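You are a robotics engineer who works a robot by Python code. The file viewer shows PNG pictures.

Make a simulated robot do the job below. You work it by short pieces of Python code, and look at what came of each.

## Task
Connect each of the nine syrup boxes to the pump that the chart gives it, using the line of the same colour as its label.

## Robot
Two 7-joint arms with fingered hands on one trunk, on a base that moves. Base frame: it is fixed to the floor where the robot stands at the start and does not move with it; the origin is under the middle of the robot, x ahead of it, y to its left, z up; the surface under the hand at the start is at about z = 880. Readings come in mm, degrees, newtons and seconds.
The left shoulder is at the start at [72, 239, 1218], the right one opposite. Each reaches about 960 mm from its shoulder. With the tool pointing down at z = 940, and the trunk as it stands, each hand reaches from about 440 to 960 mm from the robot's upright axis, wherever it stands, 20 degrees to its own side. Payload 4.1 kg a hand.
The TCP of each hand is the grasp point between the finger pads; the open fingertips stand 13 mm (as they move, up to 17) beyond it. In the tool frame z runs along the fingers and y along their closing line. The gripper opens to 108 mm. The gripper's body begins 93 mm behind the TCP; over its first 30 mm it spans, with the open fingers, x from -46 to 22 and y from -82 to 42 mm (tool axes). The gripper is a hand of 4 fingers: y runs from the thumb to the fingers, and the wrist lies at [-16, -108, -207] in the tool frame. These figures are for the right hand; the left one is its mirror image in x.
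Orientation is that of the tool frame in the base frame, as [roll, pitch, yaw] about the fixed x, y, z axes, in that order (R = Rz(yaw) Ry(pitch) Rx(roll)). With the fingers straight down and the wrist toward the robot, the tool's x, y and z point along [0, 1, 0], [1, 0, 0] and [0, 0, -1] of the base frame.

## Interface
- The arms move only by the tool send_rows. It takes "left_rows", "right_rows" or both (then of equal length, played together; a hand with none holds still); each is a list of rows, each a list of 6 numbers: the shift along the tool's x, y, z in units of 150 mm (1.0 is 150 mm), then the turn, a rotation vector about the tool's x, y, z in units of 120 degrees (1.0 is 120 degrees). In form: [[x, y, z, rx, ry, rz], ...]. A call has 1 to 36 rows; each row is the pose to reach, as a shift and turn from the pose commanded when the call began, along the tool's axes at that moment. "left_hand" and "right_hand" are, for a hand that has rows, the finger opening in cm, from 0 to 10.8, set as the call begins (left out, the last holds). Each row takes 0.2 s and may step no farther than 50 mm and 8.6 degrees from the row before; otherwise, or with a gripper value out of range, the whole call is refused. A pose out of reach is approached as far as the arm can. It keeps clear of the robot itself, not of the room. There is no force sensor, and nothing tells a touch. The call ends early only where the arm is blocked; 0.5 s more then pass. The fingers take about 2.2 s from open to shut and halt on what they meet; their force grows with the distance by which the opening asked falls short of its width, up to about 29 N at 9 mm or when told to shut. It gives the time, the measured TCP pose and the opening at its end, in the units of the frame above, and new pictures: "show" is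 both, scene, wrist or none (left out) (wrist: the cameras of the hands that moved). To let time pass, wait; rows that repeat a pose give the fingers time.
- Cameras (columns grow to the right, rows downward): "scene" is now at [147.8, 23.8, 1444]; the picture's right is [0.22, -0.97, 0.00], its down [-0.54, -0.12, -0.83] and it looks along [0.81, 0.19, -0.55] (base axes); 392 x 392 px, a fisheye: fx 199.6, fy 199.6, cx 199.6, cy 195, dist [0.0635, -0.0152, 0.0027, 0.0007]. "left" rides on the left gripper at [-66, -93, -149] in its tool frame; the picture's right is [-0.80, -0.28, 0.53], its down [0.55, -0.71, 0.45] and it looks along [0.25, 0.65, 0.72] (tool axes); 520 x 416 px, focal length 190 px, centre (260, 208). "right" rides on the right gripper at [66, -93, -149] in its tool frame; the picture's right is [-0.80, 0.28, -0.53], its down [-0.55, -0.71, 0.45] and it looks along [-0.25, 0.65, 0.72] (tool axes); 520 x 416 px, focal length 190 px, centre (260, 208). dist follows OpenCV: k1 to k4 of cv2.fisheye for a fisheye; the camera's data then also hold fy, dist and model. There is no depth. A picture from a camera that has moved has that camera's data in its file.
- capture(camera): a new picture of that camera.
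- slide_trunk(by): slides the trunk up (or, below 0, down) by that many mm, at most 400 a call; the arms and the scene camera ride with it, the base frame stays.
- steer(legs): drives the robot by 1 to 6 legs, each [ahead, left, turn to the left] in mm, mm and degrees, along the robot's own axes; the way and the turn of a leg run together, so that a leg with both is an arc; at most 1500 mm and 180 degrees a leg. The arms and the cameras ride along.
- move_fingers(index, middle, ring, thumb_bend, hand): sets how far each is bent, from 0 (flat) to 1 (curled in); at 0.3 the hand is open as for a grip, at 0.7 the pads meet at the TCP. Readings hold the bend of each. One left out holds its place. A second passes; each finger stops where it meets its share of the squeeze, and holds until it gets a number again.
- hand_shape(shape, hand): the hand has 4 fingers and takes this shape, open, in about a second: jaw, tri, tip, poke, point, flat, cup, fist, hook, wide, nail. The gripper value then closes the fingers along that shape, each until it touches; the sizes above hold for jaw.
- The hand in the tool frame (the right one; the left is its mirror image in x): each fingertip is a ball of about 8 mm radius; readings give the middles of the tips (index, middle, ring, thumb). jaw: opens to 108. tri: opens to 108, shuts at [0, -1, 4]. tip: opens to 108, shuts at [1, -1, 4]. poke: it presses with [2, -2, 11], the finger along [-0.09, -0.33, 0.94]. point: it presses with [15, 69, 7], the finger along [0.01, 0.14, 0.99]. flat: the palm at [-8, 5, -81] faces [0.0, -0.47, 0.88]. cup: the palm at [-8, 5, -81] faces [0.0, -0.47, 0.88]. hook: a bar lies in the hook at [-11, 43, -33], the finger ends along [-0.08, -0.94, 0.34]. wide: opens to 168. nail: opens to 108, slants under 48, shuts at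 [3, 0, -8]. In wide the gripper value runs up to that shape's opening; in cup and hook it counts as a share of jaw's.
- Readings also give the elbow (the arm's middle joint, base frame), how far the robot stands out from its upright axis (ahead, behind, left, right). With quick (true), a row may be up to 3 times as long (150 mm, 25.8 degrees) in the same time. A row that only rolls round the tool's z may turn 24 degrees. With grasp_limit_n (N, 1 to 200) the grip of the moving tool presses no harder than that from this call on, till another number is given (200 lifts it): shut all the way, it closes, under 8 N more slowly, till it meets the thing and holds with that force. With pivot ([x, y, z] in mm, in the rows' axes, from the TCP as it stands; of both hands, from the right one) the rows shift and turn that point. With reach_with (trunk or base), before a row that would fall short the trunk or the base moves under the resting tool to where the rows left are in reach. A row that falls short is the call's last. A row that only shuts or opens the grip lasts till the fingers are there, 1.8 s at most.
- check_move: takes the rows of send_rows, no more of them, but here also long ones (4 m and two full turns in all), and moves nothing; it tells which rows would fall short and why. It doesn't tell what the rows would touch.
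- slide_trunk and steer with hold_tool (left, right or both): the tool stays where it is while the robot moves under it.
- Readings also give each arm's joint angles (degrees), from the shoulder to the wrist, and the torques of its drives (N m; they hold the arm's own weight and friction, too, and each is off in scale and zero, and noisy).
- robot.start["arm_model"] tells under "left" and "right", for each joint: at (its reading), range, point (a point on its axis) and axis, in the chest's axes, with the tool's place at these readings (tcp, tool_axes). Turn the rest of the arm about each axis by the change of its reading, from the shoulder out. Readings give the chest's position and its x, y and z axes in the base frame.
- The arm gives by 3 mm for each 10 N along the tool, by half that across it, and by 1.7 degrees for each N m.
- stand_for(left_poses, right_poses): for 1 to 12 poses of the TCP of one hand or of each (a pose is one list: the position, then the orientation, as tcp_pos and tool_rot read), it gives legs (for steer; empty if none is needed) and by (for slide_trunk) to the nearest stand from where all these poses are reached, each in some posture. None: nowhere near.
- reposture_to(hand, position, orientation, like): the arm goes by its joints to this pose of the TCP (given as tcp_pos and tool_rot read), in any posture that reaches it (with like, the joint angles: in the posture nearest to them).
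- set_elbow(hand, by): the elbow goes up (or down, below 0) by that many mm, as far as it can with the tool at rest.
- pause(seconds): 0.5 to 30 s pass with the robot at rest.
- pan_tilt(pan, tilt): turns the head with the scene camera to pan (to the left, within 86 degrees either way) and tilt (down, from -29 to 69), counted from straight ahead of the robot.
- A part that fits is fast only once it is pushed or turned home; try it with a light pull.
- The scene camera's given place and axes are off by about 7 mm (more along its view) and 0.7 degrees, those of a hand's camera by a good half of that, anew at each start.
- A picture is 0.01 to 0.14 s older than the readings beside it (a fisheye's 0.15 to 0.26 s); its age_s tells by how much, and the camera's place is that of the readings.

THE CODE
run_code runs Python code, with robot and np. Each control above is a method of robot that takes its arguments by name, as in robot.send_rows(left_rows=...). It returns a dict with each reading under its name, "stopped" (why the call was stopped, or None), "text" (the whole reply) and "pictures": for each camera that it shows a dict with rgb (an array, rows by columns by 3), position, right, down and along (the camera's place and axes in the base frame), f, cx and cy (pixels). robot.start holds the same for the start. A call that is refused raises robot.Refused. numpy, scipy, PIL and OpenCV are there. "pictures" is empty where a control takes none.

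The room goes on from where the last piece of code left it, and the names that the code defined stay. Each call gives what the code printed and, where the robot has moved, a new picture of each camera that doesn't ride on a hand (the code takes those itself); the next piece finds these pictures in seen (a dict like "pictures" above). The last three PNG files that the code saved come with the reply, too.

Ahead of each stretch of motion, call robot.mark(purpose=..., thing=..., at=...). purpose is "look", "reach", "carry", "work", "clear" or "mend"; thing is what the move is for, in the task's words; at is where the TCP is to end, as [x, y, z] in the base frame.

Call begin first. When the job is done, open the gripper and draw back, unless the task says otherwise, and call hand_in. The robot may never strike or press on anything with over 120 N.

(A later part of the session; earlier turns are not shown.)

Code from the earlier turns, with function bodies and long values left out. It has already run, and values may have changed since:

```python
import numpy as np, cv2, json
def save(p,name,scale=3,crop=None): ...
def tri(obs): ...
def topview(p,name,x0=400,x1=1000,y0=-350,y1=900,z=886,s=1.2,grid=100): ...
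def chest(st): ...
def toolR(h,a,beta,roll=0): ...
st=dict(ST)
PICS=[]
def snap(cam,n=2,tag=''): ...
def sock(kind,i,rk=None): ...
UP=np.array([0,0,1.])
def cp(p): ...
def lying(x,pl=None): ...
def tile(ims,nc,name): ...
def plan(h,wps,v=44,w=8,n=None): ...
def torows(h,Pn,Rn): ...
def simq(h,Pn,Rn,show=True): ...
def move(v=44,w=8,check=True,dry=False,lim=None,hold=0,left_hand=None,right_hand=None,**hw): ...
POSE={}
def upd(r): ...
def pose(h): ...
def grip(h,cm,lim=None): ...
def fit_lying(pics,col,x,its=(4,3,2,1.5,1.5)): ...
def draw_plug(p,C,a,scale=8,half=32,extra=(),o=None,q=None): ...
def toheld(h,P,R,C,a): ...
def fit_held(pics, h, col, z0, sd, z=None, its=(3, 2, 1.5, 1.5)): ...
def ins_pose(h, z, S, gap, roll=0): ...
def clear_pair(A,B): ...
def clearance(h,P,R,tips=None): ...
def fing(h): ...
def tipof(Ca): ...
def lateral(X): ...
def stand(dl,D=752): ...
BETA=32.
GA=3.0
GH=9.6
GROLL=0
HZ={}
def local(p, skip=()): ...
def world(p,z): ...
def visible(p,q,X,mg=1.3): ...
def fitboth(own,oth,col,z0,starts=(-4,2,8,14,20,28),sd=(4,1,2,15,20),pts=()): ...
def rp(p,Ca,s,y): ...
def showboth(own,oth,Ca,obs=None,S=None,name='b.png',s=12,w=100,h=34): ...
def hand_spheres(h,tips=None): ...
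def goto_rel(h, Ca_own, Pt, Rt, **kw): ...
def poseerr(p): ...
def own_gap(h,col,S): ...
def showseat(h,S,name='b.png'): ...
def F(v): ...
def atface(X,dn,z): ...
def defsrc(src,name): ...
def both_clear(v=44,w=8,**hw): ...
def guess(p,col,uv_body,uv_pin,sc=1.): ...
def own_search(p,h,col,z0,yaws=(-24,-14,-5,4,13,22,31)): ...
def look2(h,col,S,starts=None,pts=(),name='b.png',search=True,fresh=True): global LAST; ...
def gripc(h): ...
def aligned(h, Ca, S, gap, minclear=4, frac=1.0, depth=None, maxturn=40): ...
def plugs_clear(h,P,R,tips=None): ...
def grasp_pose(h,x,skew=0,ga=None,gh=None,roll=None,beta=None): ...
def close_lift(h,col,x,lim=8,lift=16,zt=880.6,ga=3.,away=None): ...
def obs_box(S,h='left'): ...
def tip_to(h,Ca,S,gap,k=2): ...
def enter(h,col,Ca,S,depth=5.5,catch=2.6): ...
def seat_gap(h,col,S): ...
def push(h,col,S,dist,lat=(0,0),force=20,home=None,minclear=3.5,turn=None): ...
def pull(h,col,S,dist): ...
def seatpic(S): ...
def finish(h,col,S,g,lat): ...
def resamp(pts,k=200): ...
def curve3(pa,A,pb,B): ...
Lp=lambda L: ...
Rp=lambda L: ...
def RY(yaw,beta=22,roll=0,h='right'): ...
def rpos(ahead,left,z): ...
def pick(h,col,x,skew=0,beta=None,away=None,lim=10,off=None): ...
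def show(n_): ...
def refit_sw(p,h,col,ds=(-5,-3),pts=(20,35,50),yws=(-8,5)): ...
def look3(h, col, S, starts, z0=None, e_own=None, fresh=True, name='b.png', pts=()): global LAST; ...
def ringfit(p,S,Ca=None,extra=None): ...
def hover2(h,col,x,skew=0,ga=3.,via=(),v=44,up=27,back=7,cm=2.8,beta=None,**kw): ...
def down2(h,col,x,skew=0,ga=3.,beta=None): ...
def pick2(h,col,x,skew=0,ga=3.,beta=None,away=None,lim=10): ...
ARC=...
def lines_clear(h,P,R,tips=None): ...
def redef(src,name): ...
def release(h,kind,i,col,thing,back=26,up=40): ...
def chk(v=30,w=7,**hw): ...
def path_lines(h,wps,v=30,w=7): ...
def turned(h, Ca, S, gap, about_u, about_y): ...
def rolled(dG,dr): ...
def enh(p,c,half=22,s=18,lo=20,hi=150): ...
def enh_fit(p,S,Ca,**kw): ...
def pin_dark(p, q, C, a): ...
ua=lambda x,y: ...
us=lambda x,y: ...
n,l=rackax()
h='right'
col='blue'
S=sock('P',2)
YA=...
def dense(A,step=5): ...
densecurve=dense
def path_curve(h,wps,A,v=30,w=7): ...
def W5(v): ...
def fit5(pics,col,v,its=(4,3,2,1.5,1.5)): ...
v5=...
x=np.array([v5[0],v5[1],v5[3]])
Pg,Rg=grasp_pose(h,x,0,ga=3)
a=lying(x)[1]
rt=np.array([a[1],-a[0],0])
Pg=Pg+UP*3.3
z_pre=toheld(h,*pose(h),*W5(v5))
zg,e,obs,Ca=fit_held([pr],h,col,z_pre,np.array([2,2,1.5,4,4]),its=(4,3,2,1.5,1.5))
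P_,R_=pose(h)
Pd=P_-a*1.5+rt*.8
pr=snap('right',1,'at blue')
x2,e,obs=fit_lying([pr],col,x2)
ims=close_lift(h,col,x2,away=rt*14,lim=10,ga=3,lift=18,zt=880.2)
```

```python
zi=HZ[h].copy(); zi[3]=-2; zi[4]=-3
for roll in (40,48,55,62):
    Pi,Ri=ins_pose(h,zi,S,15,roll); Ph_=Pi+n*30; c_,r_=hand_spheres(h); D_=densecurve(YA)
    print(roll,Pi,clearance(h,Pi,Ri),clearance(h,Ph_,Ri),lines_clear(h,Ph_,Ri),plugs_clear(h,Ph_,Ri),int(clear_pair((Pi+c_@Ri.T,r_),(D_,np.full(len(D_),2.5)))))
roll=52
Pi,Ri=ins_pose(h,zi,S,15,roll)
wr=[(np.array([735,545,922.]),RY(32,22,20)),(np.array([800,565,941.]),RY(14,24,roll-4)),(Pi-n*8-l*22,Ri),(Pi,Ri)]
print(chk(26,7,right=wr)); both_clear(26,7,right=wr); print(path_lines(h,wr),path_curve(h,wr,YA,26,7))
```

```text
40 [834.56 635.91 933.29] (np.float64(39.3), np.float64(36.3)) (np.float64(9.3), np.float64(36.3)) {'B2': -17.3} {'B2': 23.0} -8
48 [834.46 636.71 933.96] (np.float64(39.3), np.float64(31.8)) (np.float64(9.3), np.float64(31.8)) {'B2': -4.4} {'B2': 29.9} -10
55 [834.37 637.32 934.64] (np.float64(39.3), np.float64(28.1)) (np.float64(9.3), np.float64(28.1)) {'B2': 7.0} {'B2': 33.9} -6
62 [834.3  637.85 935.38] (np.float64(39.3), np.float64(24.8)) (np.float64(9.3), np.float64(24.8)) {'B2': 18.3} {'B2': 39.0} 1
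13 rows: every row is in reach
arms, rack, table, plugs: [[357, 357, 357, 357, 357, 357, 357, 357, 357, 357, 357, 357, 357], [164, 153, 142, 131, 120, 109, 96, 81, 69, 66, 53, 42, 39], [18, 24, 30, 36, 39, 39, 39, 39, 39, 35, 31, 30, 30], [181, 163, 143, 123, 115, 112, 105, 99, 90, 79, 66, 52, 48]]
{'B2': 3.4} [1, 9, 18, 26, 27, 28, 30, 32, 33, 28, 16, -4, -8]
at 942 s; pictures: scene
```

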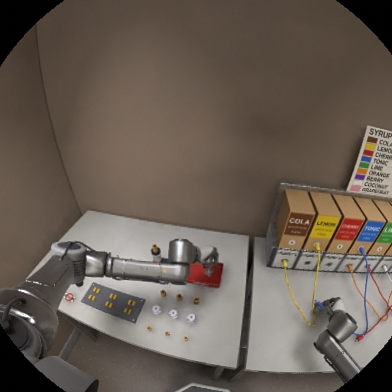

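```python
roll=66
Pi,Ri=ins_pose(h,zi,S,15,roll)
wr=[(np.array([735,545,924.]),RY(32,22,24)),(np.array([800,565,945.]),RY(14,24,roll-6)),(Pi-n*8-l*22+UP*2,Ri),(Pi,Ri)]
print(chk(26,7,right=wr)); both_clear(26,7,right=wr); print(path_lines(h,wr),path_curve(h,wr,YA,26,7))
robot.mark(purpose='carry',thing='blue line to pump 2',at=F(Pi))
move(right=wr,v=26,w=7,right_hand=0,lim=13); print(fing(h))
Ca=look2(h,col,S,starts=np.arange(-40,31,10))
save(LAST[0],'a.png',2); save(LAST[1],'c.png',2); print(HZ[h])
```

```text
15 rows: every row is in reach
arms, rack, table, plugs: [[357, 357, 357, 357, 357, 357, 357, 357, 357, 357, 357, 357, 357, 357, 357], [165, 155, 146, 136, 127, 118, 107, 94, 82, 71, 64, 64, 53, 42, 39], [18, 23, 29, 34, 38, 38, 37, 36, 36, 36, 34, 31, 27, 24, 23], [181, 165, 150, 131, 122, 115, 109, 103, 97, 87, 77, 76, 68, 61, 56]]
{'B2': 22.4} [1, 9, 17, 25, 29, 30, 32, 34, 36, 39, 37, 31, 27, 11, 5]
right at [833.52 637.15 935.91] off [-0.75 -0.96  0.07] 0.4 deg open 12.1 q [ 20  30 -12  81  50 -65 128] elbow z 1125.6
t 945.4 open 12.1 idx [2.2, 14.1, -6.8] th [0.6, -14.9, -9.3] mid z -63.0
own 31.7 [ 3.37 -0.28  6.78 -2.27 -3.91]
rings ([-0.05, -0.04, 0.14], 48) ([-0.01, -0.06, -0.14], 48)
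  score 86.8 [31.8 25.6] [ 3.45 -0.2   6.59 -2.29 -3.64]
  score 86.6 [31.7 25.5] [ 3.45 -0.2   6.6  -2.28 -3.65]
  score 86.3 [31.4 25.6] [ 3.45 -0.21  6.6  -2.19 -3.72]
pin end: gap 15.2 left 0.9 up -0.6 | yaw 0.4 pitch -0.1
[ 3.45 -0.2   6.59 -2.29 -3.64]
at 945 s; pictures: scene, b.png, a.png, c.png
```

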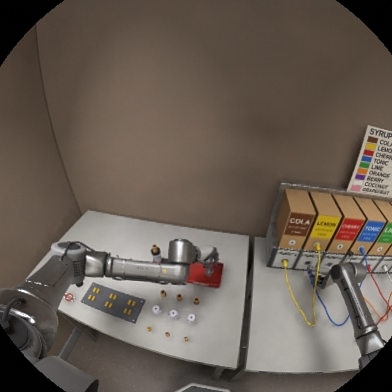

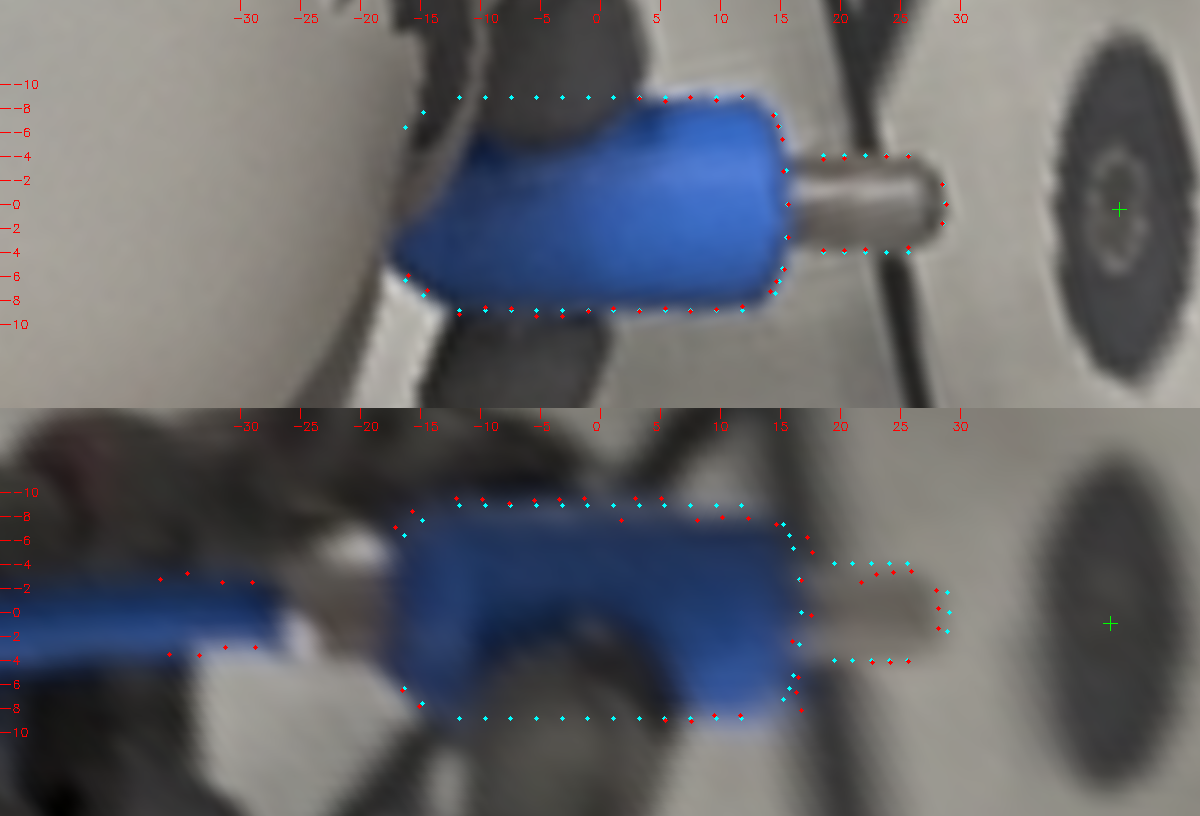

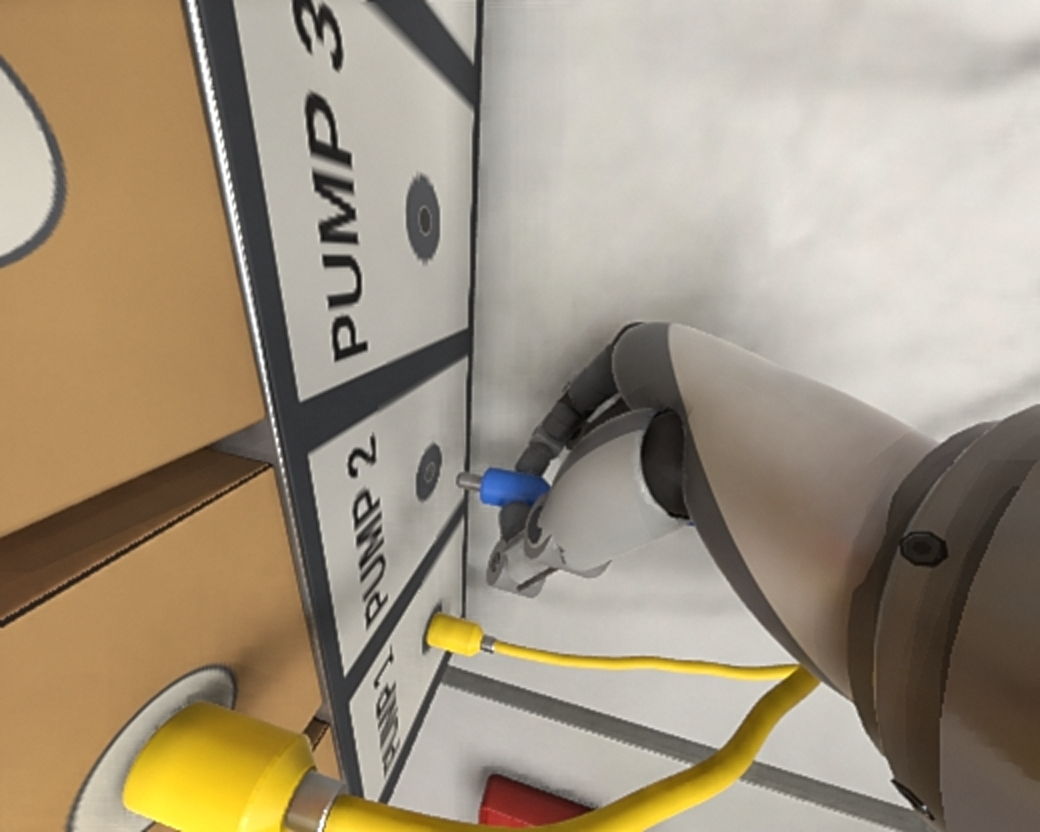

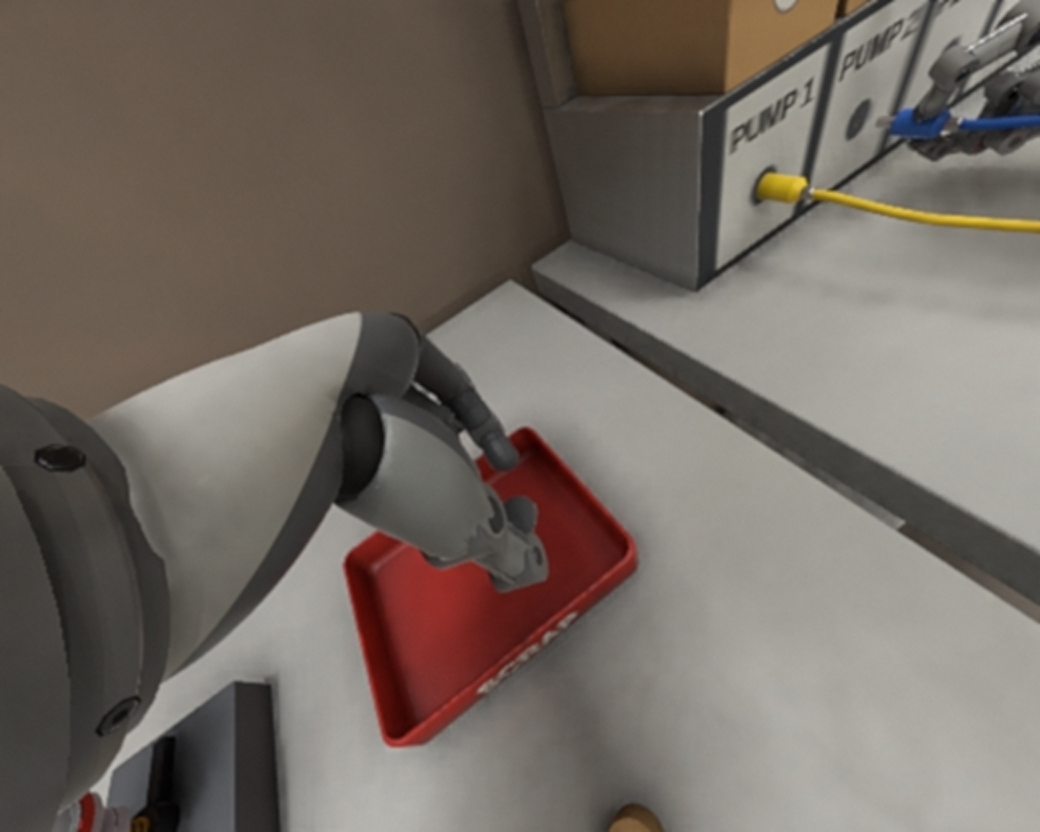

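```python
POSE[h]=poseerr(LAST[0]); Pt,Rt=aligned(h,Ca,S,gap=5,frac=.6,depth=5.5)
move(right=[(Pt,Rt)],v=6,w=3)
Ca=look2(h,col,S,search=False,starts=HZ[h][4]+np.array([-4,0,4]))
T_=tipof(Ca)-S
if abs(T_@l)<2.5 and abs(T_[2])<2.5:
    robot.mark(purpose='work',thing='blue plug into pump 2',at=F(pose(h)[0]+n*19))
    g,Ca,lat=enter(h,col,Ca,S)
    if g<12.3: g,short=finish(h,col,S,g,lat)
```

```text
left tipped by 0.0, clearance 20.4
right at [844.3  640.42 937.93] off [0.21 1.53 1.38] 0.5 deg open 12.1 q [ 22  30 -12  78  50 -64 127] elbow z 1128.9
rings ([0.09, -0.29, 0.07], 43) ([0.07, -0.2, -0.13], 42)
  score 83.4 [28.5 25. ] [ 3.23 -0.45  7.25 -3.03 -3.09]
  score 83.4 [28.6 25. ] [ 3.24 -0.45  7.24 -3.07 -3.03]
  score 83.3 [28.5 24.9] [ 3.24 -0.45  7.25 -3.07 -3.02]
pin end: gap 4.1 left 0.9 up 1.5 | yaw 0.4 pitch 0.9
hand off [-1.17 -0.53 -0.43] t 947.6 open 12.1 idx [2.2, 14.1, -6.8] th [0.6, -14.9, -9.3] mid z -63.0
rings ([0.02, 0.1, 0.07], 42) ([-0.05, -0.15, -0.14], 42)
  score 70.0 [22.1 24. ] [ 2.41 -0.41  7.46 -3.46 -2.95]
  score 69.8 [22.1 23.9] [ 2.41 -0.42  7.47 -3.43 -2.99]
  score 65.8 [22.4 21.7] [ 2.67 -0.42  7.45 -3.04 -3.72]
pin end: gap -3.6 left -0.5 up 0.4 | yaw 0.3 pitch 1.3
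body to face 10.8 (free 8.9); grip left -0.7 up -0.4
rings ([0.05, -0.18, 0.07], 36) ([0.26, 0.3, -0.07], 35)
  score 62.5 [20.9 19.6] [ 1.66 -0.05  7.68 -3.03 -3.41]
pin end: gap -13.8 left 0.4 up -0.4 | yaw 0.6 pitch 0.6
pushed (back 0.0, turn 0.0): body to face 0.6 arm short 5.0 clear 11.5 t 949.3 open 12.9 idx [2.3, 12.4, -7.8] th [0.7, -13.9, -8.8] mid z -63.0
rings ([0.09, 0.25, 0.06], 36) ([0.96, 0.35, -0.11], 35)
  score 64.0 [19.6 21.2] [ 3.76  0.44  6.93 -2.79 -4.16]
pin end: gap -14.3 left 0.9 up -0.5 | yaw 1.1 pitch 0.2
pulled: body to face 0.1 hand moved -1.6
at 950 s; pictures: scene, b.png, s.png, a.png
```

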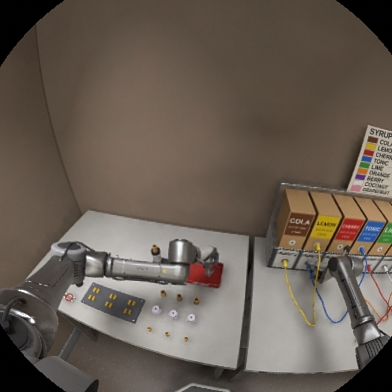

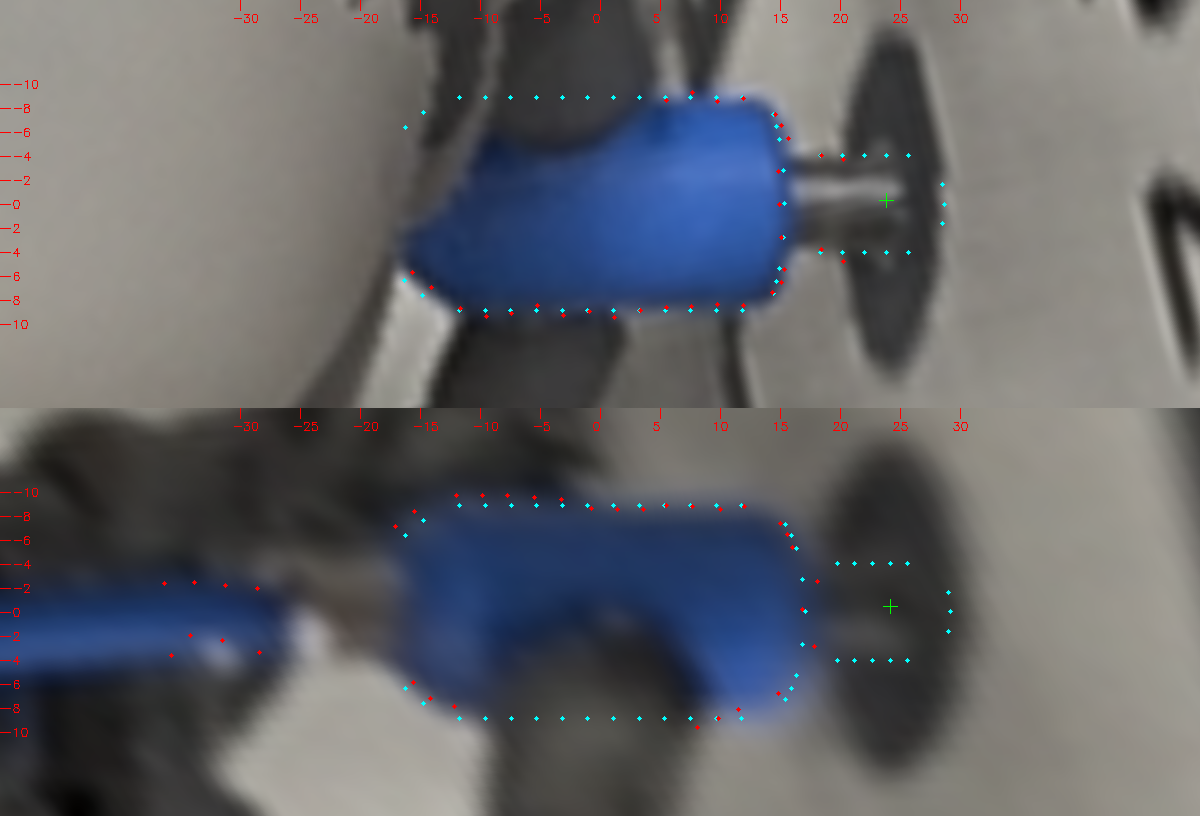

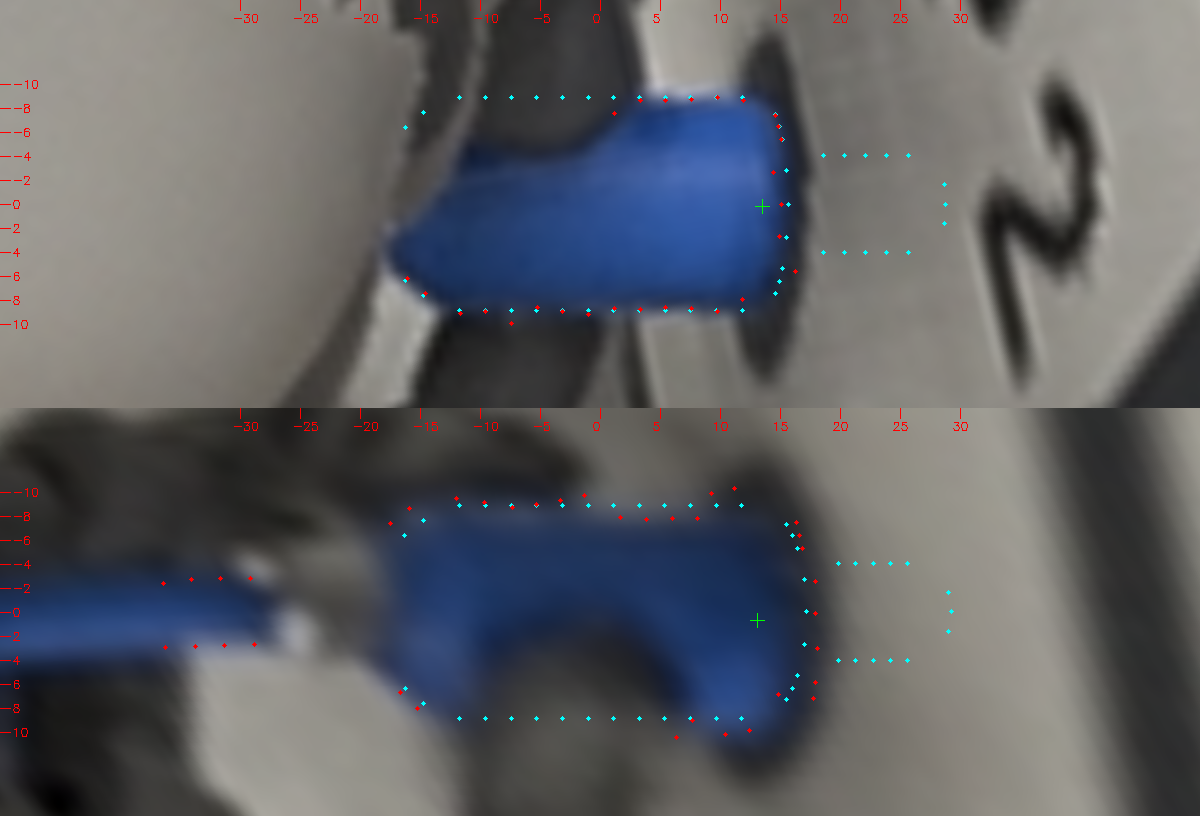

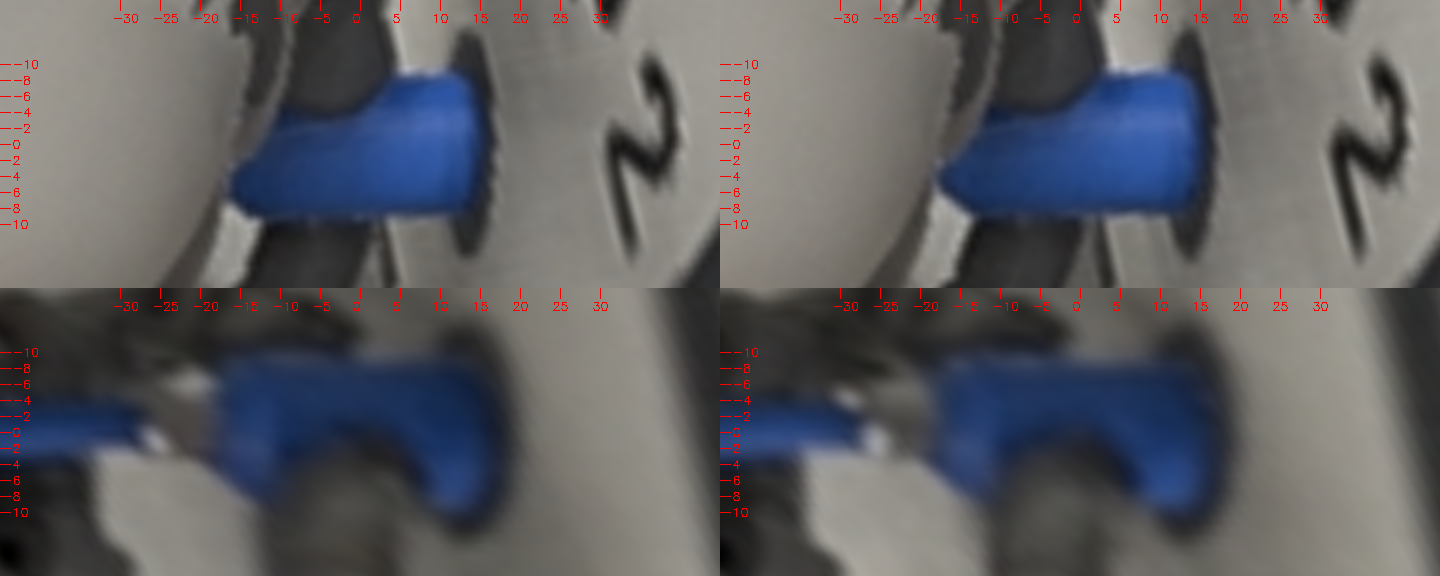

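```python
wrel=release(h,'P',2,'blue','blue plug in pump 2',back=20,up=34)
c_,C_=chest(st); fw=C_[:,0].copy(); fw[2]=0; fw/=np.linalg.norm(fw); lf=np.array([-fw[1],fw[0],0]); B0=np.r_[st['robot x, y, heading'][:2],0]
print(lateral([935,-195]),lateral(pose('right')[0]),lateral(pose('left')[0]),c_,B0)
Prt=B0+fw*560-lf*370+UP*1135; Plt=B0+fw*570+lf*130+UP*1160
wr=wrel+[(np.array([775,555,1020.]),RY(18,26,52)),(Prt,RY(32,30,30))]
wl=[(pose('left')[0]+np.array([-20,-5,90.]),pose('left')[1]),(Plt,RY(-22,30,25,'left'))]
print(Prt,Plt,chk(36,8,right=wr,left=wl)); both_clear(36,8,right=wr,left=wl); print(path_lines('right',wr),path_curve('right',wr,YA,36,8),path_lines('left',wl))
```

```text
right opening 27.2 tips [[0.8, 21.2, -7.4], [-8.5, -4.4, -51.2], [-26.3, -6.1, -56.2], [0.5, -23.0, -8.9]] t 951.5
(-1169.4272099999998, 696.51563) (-331.03614723840855, 727.686599414472) (83.7808110705814, 638.6970230306978) [  95.7  876.6 1425.2] [ 87.6 874.6   0. ]
[ 690.03  578.66 1135.  ] [ 636.49 1075.88 1160.  ] 14 rows: every row is in reach
arms, rack, table, plugs: [[356, 356, 356, 356, 357, 357, 357, 357, 357, 357, 357, 357, 357, 357], [19, 32, 48, 63, 75, 84, 94, 109, 125, 136, 148, 159, 170, 174], [22, 31, 45, 61, 77, 93, 110, 130, 151, 172, 192, 213, 234, 241], [9, 25, 39, 43, 53, 68, 85, 96, 107, 120, 130, 142, 157, 163]]
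{'B2': 21.7, 'P2': 14.8} [20, 18, 9, 30, 53, 71, 86, 108, 134, 144] {}
at 951 s; pictures: scene
```

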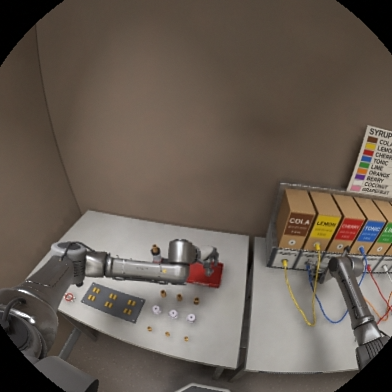

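```python
robot.mark(purpose='clear',thing='blue plug in pump 2',at=F(Prt))
move(right=wr,left=wl,v=36,w=8,left_hand=2.8)
pr=snap('right',1,'r'); ps=snap('scene',1,'s'); save(pr,'a.png',2)
print(st['robot x, y, heading'],[k for k in st.keys() if 'stand' in k or 'out' in k])
for hh in ('left','right'): print(hh,st[hh+'_elbow'])
```

```text
right at [ 689.79  579.55 1132.58] off [-0.24  0.89 -2.42] 0.3 deg open 26.9 q [ 10  56 -11 128  47 -90 122] elbow z 1220.8
left at [ 636.05 1074.41 1160.17] off [-0.44 -1.47  0.17] 0.6 deg open 27.6 q [  42   45  -51  135   36 -105  153] elbow z 1244.4
[87.7, 874.6, 7.4] ['stands out', "right joints allow a turn about the tool's z of", 'right hand out of reach, approached as far as the arm can', "left joints allow a turn about the tool's z of"]
left [359.4, 1379.3, 1244.4]
right [315.4, 350.0, 1220.8]
at 955 s; pictures: scene, a.png
```

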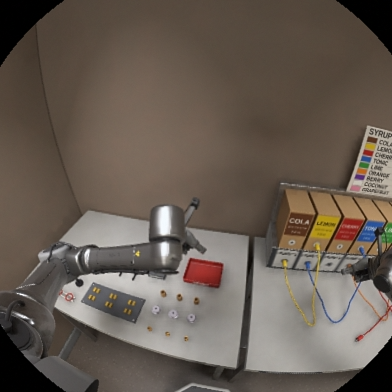

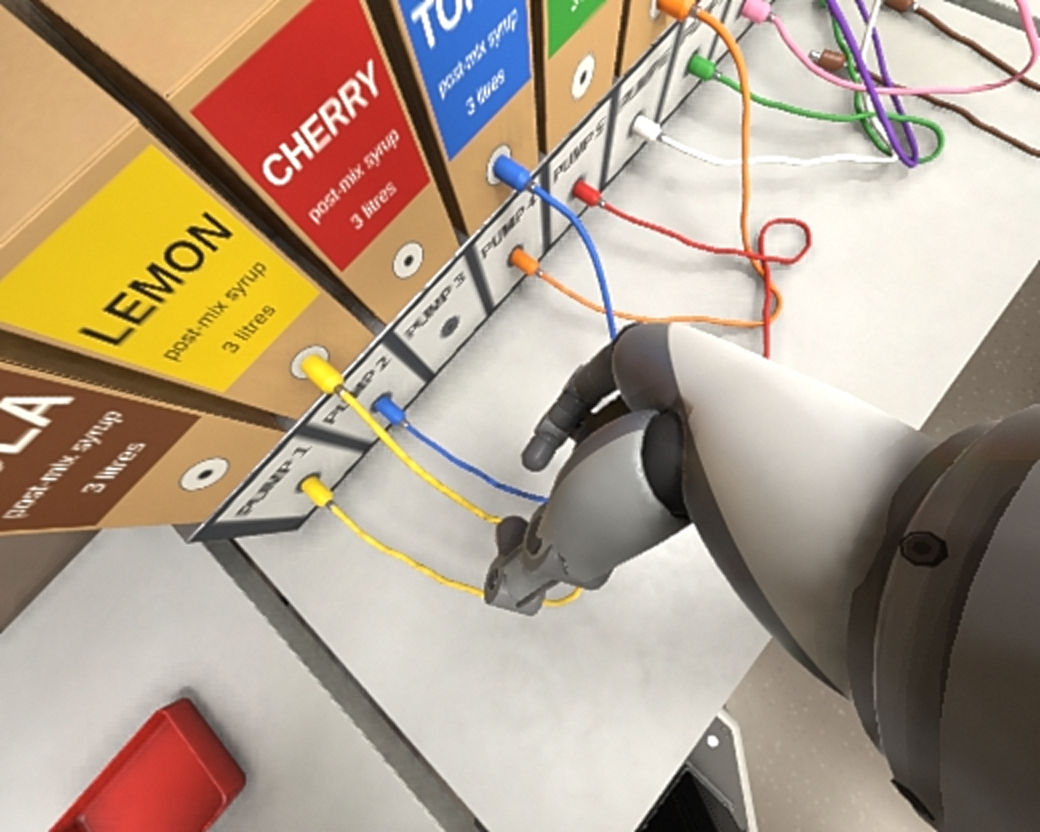

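```python
print(st['stands out'])
robot.mark(purpose='reach',thing="green line's free plug",at=[935.,-195.,881.])
stand(-1270)
pr=snap('right',1,'r'); pl=snap('left',1,'l'); ps=snap('scene',1,'s'); print(pose('left')[0],pose('right')[0])
print(local(pr),local(pl))
save(pl,'a.png',2); save(pr,'b.png',2); save(ps,'c.png',2)
```

```text
[593.0, 289.0, 540.0, 639.0]
base [241.7, -368.9, 6.2] face 766 t 962.2
[ 789.56 -176.84 1159.42] [ 837.99 -671.78 1134.6 ]
0 (['P3', 'B5'], [-0.36, -0.03, -0.18, 0.03, -0.07, -0.05], 0.07)
at 962 s; pictures: scene, a.png, b.png, c.png
```

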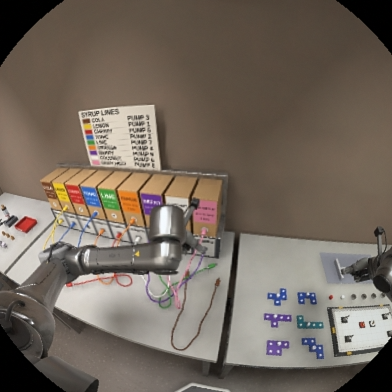

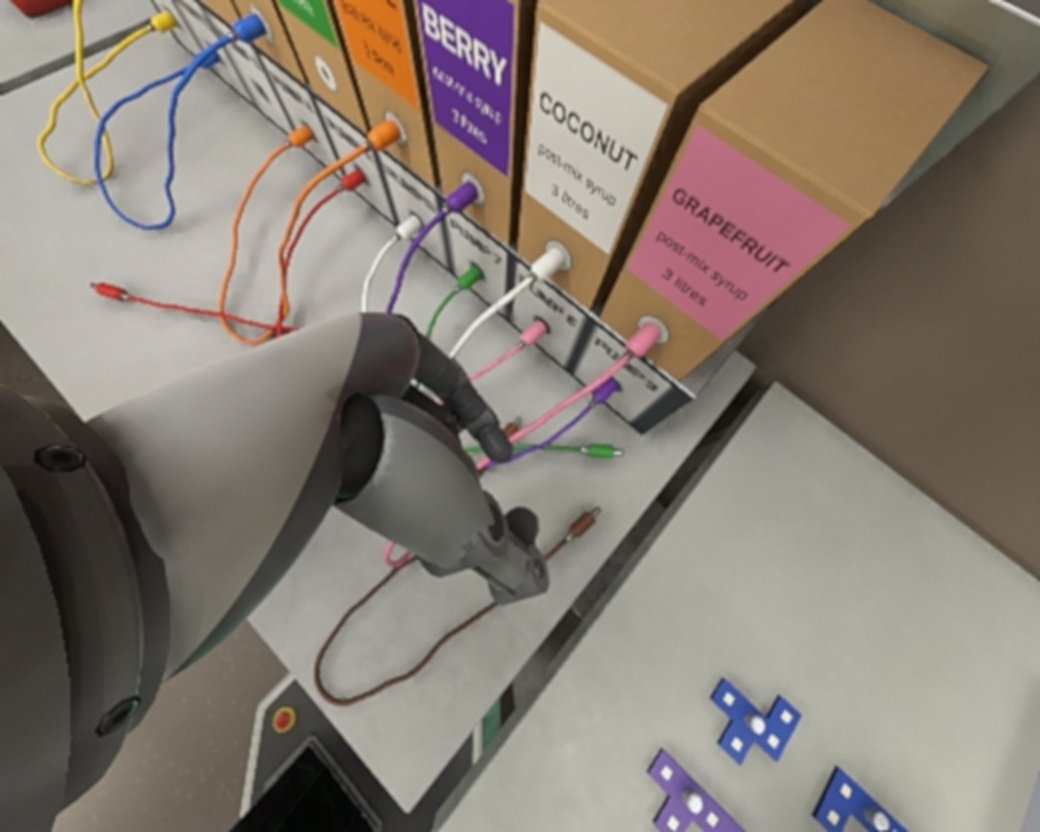

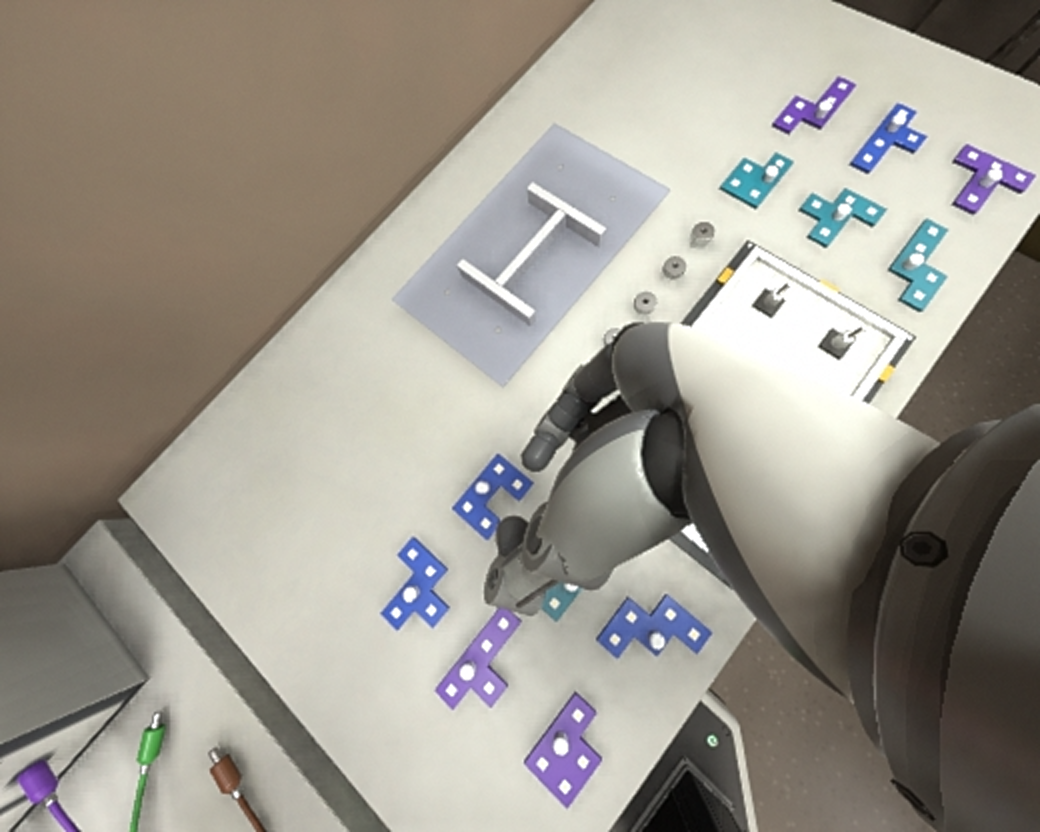

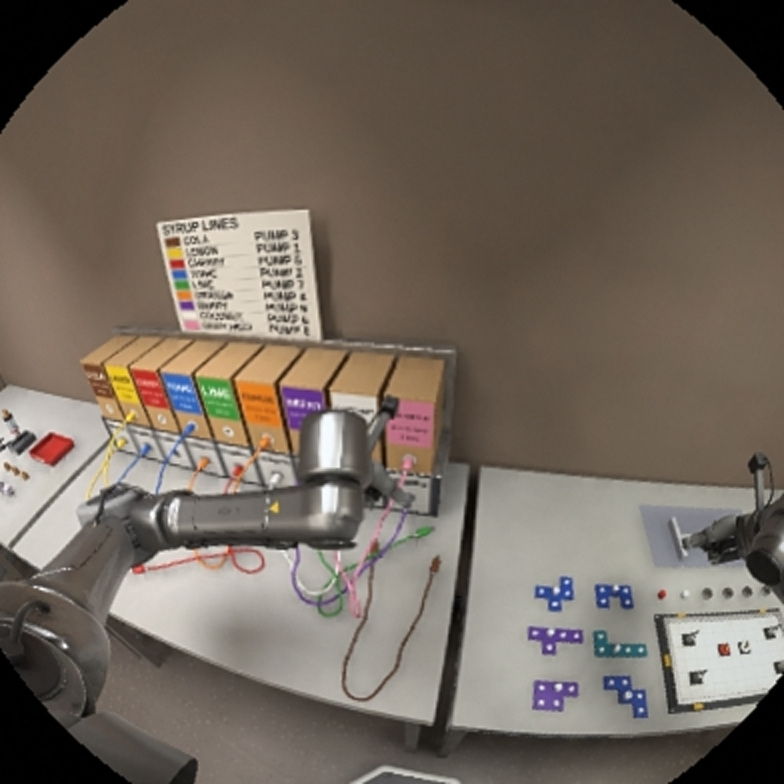

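```python
ps=snap('scene',6,'s')
save(ps,'a.png',10,crop=(125,240,235,360))
topview(cp(ps),'b.png',480,1020,-330,330,886,1.8,50)
xg=guess(pl,'green',(600,451),(617,452),2.)
x2,e,obs=fit_lying([pl,pr],'green',xg); print(x2,e)
```

```text
green [ 935.12 -191.29  -40.17] rms 0.35 lateral [ 99. 703.] face 56
[ 934.29 -189.97  -42.72] 0.4349138810654215
at 962 s; pictures: a.png, b.png
```

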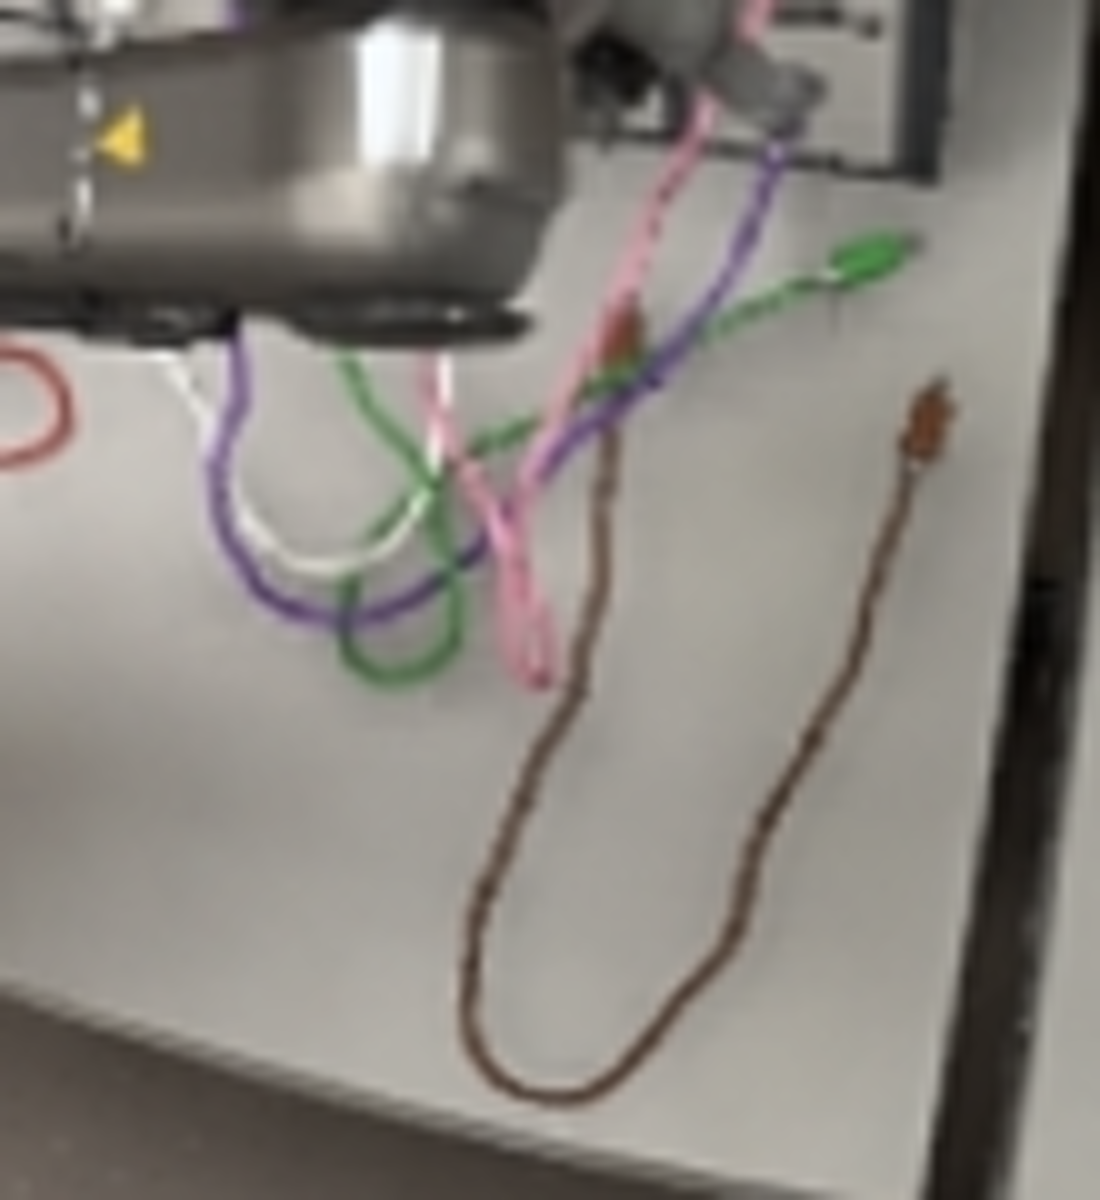

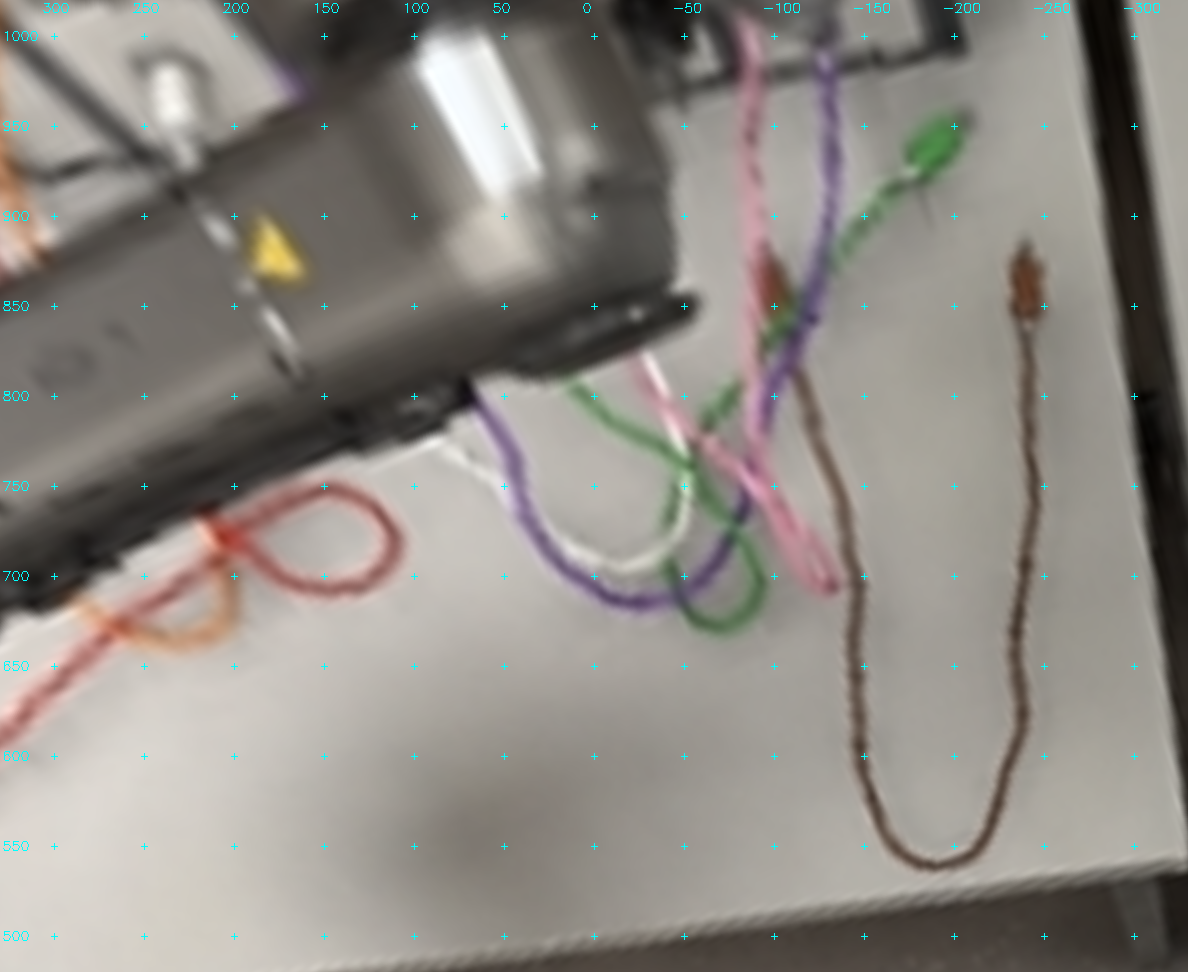

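```python
h='left'; col='green'; xg=np.array([934.7,-190.5,-41.5])
print(GROLL,BETA,GH,GA,ARC, st['left_fingertips'])
res=[]
for beta in (0,8,15,22,30):
    for sk in (-15,0,12,24):
        for ga in (3,-3,-8):
            C,a=lying(xg); a2=lying([0,0,xg[2]+sk])[1]; R=toolR(h,a2,beta,0)
            tips=np.array([-1.5,0,-8.]); P=C-a*(ga+2.7)-R@tips
            cl=clearance(h,P,R); pc=plugs_clear(h,P,R); lc=lines_clear(h,P,R)
            res.append((beta,sk,ga,float(cl[0]),float(cl[1]),min(pc.values(),default=99),lc))
for r_ in res:
    if r_[3]>4 and r_[5]>3: print(r_)
```

```text
0 32.0 9.6 3.0 {'B': [(45, -1), (57, -3), (68, -6), (80, -11), (91, -17), (103, -25), (114, -33), (128, -48), (140, -64), (152, -84), (165, -108), (178, -132)], 'P': [(45, 0), (60, -2), (75, -6), (90, -13), (105, -22), (120, -33), (135, -43)]} [[-0.6, 22.3, -8.7], [10.2, -3.8, -50.7], [26.6, -7.6, -60.3], [-0.3, -22.6, -9.0]]
(30, 24, 3, 36.2, 1.5, 8.3, {'P9': -7.5, 'B9': 1.9})
(30, 24, -3, 32.3, 1.5, 3.9, {'P9': -10.9, 'B9': 7.3})
at 962 s; pictures: none, as the robot has not moved
```

```python
for beta in (15,32,42,50):
    for sk in (0,12,24,36):
        o_=[]
        for ga in (3,-4):
            C,a=lying(xg); a2=lying([0,0,xg[2]+sk])[1]; R=toolR(h,a2,beta,0)
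            tips=np.array([-1.5,0,-8.]); P=C-a*(ga+2.7)-R@tips
            cl=clearance(h,P,R); pc=plugs_clear(h,P,R); lc=lines_clear(h,P,R)
            o_.append((ga,float(cl[0]),float(cl[1]),pc,lc))
        print(beta,sk,o_)
print(sock('P',9),sock('B',9))
```

```text
15 0 [(3, 18.6, 1.9, {'P9': -6.0}, {'P9': -4.5, 'B9': -0.6}), (-4, 14.0, 1.9, {'P9': -3.8}, {'P9': -2.2, 'B9': 5.1})]
15 12 [(3, 25.3, 1.9, {'P9': -8.2}, {'P9': -7.0, 'B9': 10.1}), (-4, 20.7, 1.9, {'P9': -4.1}, {'P9': -5.8, 'B9': 15.9})]
15 24 [(3, 33.0, 1.9, {'P9': -3.8}, {'P9': -7.3, 'B9': 14.8}), (-4, 28.4, 1.9, {'P9': -4.9}, {'P9': -5.3, 'B9': 20.8})]
15 36 [(3, 41.5, 1.9, {'P9': 3.9}, {'P9': -8.1, 'B9': 21.2}), (-4, 36.9, 1.9, {'P9': 0.5}, {'P9': -4.0, 'B9': 26.3})]
32 0 [(3, 21.2, 1.4, {'P9': -8.0}, {'P9': -9.5, 'B9': -21.8}), (-4, 16.6, 1.4, {'P9': -11.7}, {'P9': -11.0, 'B9': -15.8})]
32 12 [(3, 28.4, 1.4, {'P9': 1.0}, {'P9': -5.8, 'B9': -7.2}), (-4, 23.9, 1.4, {'P9': -4.4}, {'P9': -7.8, 'B9': -1.1})]
32 24 [(3, 36.6, 1.4, {'P9': 10.0}, {'P9': -6.2, 'B9': -0.4}), (-4, 32.0, 1.4, {'P9': 4.8}, {'P9': -11.9, 'B9': 6.5})]
32 36 [(3, 45.3, 1.4, {'P9': 16.4}, {'P9': -8.4, 'B9': 9.1}), (-4, 40.8, 1.4, {'P9': 13.0}, {'P9': -4.8, 'B9': 14.6})]
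42 0 [(3, 22.6, 0.3, {'P9': 1.1}, {'P9': -6.9, 'B9': -30.5}), (-4, 18.0, 0.3, {'P9': -4.9}, {'P9': -11.5, 'B9': -27.3})]
42 12 [(3, 30.1, 0.3, {'P9': 9.7}, {'P9': -8.4, 'B9': -15.0}), (-4, 25.6, 0.3, {'P9': 3.7}, {'P9': -13.1, 'B9': -10.7})]
42 24 [(3, 38.5, 0.3, {'P9': 15.8}, {'P9': -6.6, 'B9': -6.0}), (-4, 34.0, 0.3, {'P9': 12.5}, {'P9': -8.4, 'B9': -0.3})]
42 36 [(3, 47.4, 0.3, {'P9': 22.3}, {'P9': -4.8, 'B9': 5.6}), (-4, 42.8, 0.3, {'P9': 18.6}, {'P9': -11.1, 'B9': 11.3})]
50 0 [(3, 23.6, -5.4, {'P9': 8.5}, {'P9': -6.1, 'B9': -30.1}), (-4, 19.0, -5.4, {'P9': 2.6}, {'P9': -11.9, 'B9': -27.9})]
50 12 [(3, 31.4, -5.4, {'P9': 15.0}, {'P9': -10.1, 'B9': -23.1}), (-4, 26.8, -5.4, {'P9': 10.7}, {'P9': -14.3, 'B9': -17.6})]
50 24 [(3, 39.9, -5.4, {'P9': 20.5}, {'P9': -11.2, 'B9': -10.8}), (-4, 35.3, -5.4, {'P9': 16.9}, {'P9': -14.9, 'B9': -4.1})]
50 36 [(3, 48.1, -5.4, {'P9': 27.1}, {'P9': -5.6, 'B9': 1.5}), (-4, 43.5, -5.4, {'P9': 23.2}, {'P9': -6.6, 'B9': 8.2})]
[ 984.32 -140.04  939.38] [ 985.12 -139.94 1059.42]
at 962 s; pictures: none, as the robot has not moved
```

```python
Bp=np.array([(790,-60),(760,10),(700,120),(650,230),(600,340),(550,440),(515,520),(505,600),(530,680)])/10.+[125,240]
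PK=curve3(pl,np.array([(620,360),(600,378),(580,393),(560,408),(535,424),(510,440),(482,464)])/2.,ps,Bp)
Bu=np.array([(800,90),(785,140),(750,230),(700,330),(640,390),(560,450),(500,520),(440,580)])/10.+[125,240]
PU=curve3(pl,np.array([(592,403),(575,420),(550,445),(515,458),(487,467)])/2.,ps,Bu)
print(np.round(tri([cp(pl),cp(ps)],[(398/2,566/2),(125+53.8,240+68.5)])) if False else '')
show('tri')
```

```text
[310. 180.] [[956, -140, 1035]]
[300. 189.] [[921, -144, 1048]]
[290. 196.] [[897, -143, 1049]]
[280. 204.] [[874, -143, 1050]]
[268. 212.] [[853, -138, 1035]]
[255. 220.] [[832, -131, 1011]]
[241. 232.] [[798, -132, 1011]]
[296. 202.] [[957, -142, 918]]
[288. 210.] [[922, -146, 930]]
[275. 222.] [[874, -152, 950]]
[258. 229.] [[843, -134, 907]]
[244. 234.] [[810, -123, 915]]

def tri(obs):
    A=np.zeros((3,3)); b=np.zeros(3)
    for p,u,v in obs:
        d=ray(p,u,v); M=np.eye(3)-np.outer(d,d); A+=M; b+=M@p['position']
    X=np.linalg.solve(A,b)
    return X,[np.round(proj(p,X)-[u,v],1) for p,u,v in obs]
at 962 s; pictures: none, as the robot has not moved
```

```python
PKc=np.array([(950,-143,1058),(900,-146,1050),(850,-145,1030),(800,-140,1000),(750,-138,960),(700,-138,910)],float)
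sk=28; ga=-2.
Pg,Rg=grasp_pose(h,xg,sk,ga=ga); a=lying(xg)[1]; ah=lying([0,0,xg[2]+sk])[1]; rt=np.array([ah[1],-ah[0],0])
Ph=Pg+UP*26+rt*14-ah*6
wl=[(np.array([820,-275,1080.]),RY(-20,30,12,'left')),(Ph+rt*42+UP*45-ah*25,Rg),(Ph,Rg)]
print(Pg,Ph,chk(30,7,left=wl)); both_clear(30,7,left=wl); print(path_lines(h,wl),path_curve(h,wl,PKc)); print(plugs_clear(h,Ph,Rg),plugs_clear(h,Pg,Rg),lines_clear(h,Pg,Rg))
print(np.round(simq(h,*plan(h,wl,30,7),show=False)))
```

```text
[ 936.8  -190.67  879.6 ] [ 927.7  -202.88  905.6 ] 13 rows: every row is in reach
arms, rack, table, plugs: [[357, 357, 334, 305, 283, 276, 265, 258, 255, 258, 269, 285, 291], [169, 166, 162, 158, 151, 139, 126, 112, 99, 85, 69, 53, 47], [261, 244, 218, 186, 157, 143, 141, 118, 95, 73, 52, 32, 25], [154, 142, 134, 129, 122, 110, 99, 91, 85, 60, 36, 14, 10]]
{'B9': -5.2, 'P9': 1.4} [117, 103, 93, 87, 80, 67, 56, 48, 37, 24, 18, 22, 26]
{'P9': 10.3} {'P9': 9.6} {'P9': -8.4, 'B9': 7.4}
[ 24.  -3. -31.  64. -36. -73. 127.]
at 962 s; pictures: scene
```

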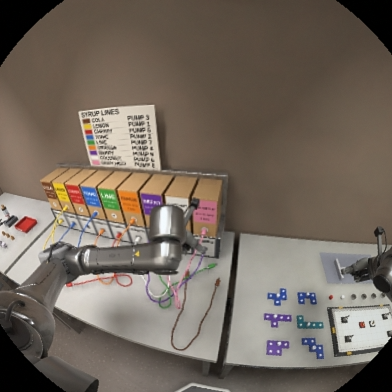

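```python
robot.mark(purpose='reach',thing="green line's free plug",at=F(Pg))
move(left=wl,v=30,w=7,left_hand=3.1)
pl=snap('left',1,'over green'); pr=snap('right',1,'r'); ps=snap('scene',3,'s'); print(local(pl))
x2,e,obs=fit_lying([pl],col,xg); print(x2,e)
save(pl,'a.png',2); tile([draw_plug(pl,*lying(x2),8,45,o=obs[0])],1,'c.png'); save(ps,'b.png',8,crop=(110,200,250,360))
```

```text
left at [ 927.83 -203.95  907.06] off [ 0.13 -1.07  1.46] 0.2 deg open 30.4 q [ 40  16 -70  72  -3 -84 154] elbow z 1145.7
0
[ 936.22 -191.53  -43.46] 0.24971111806116084
at 965 s; pictures: scene, a.png, c.png, b.png
```

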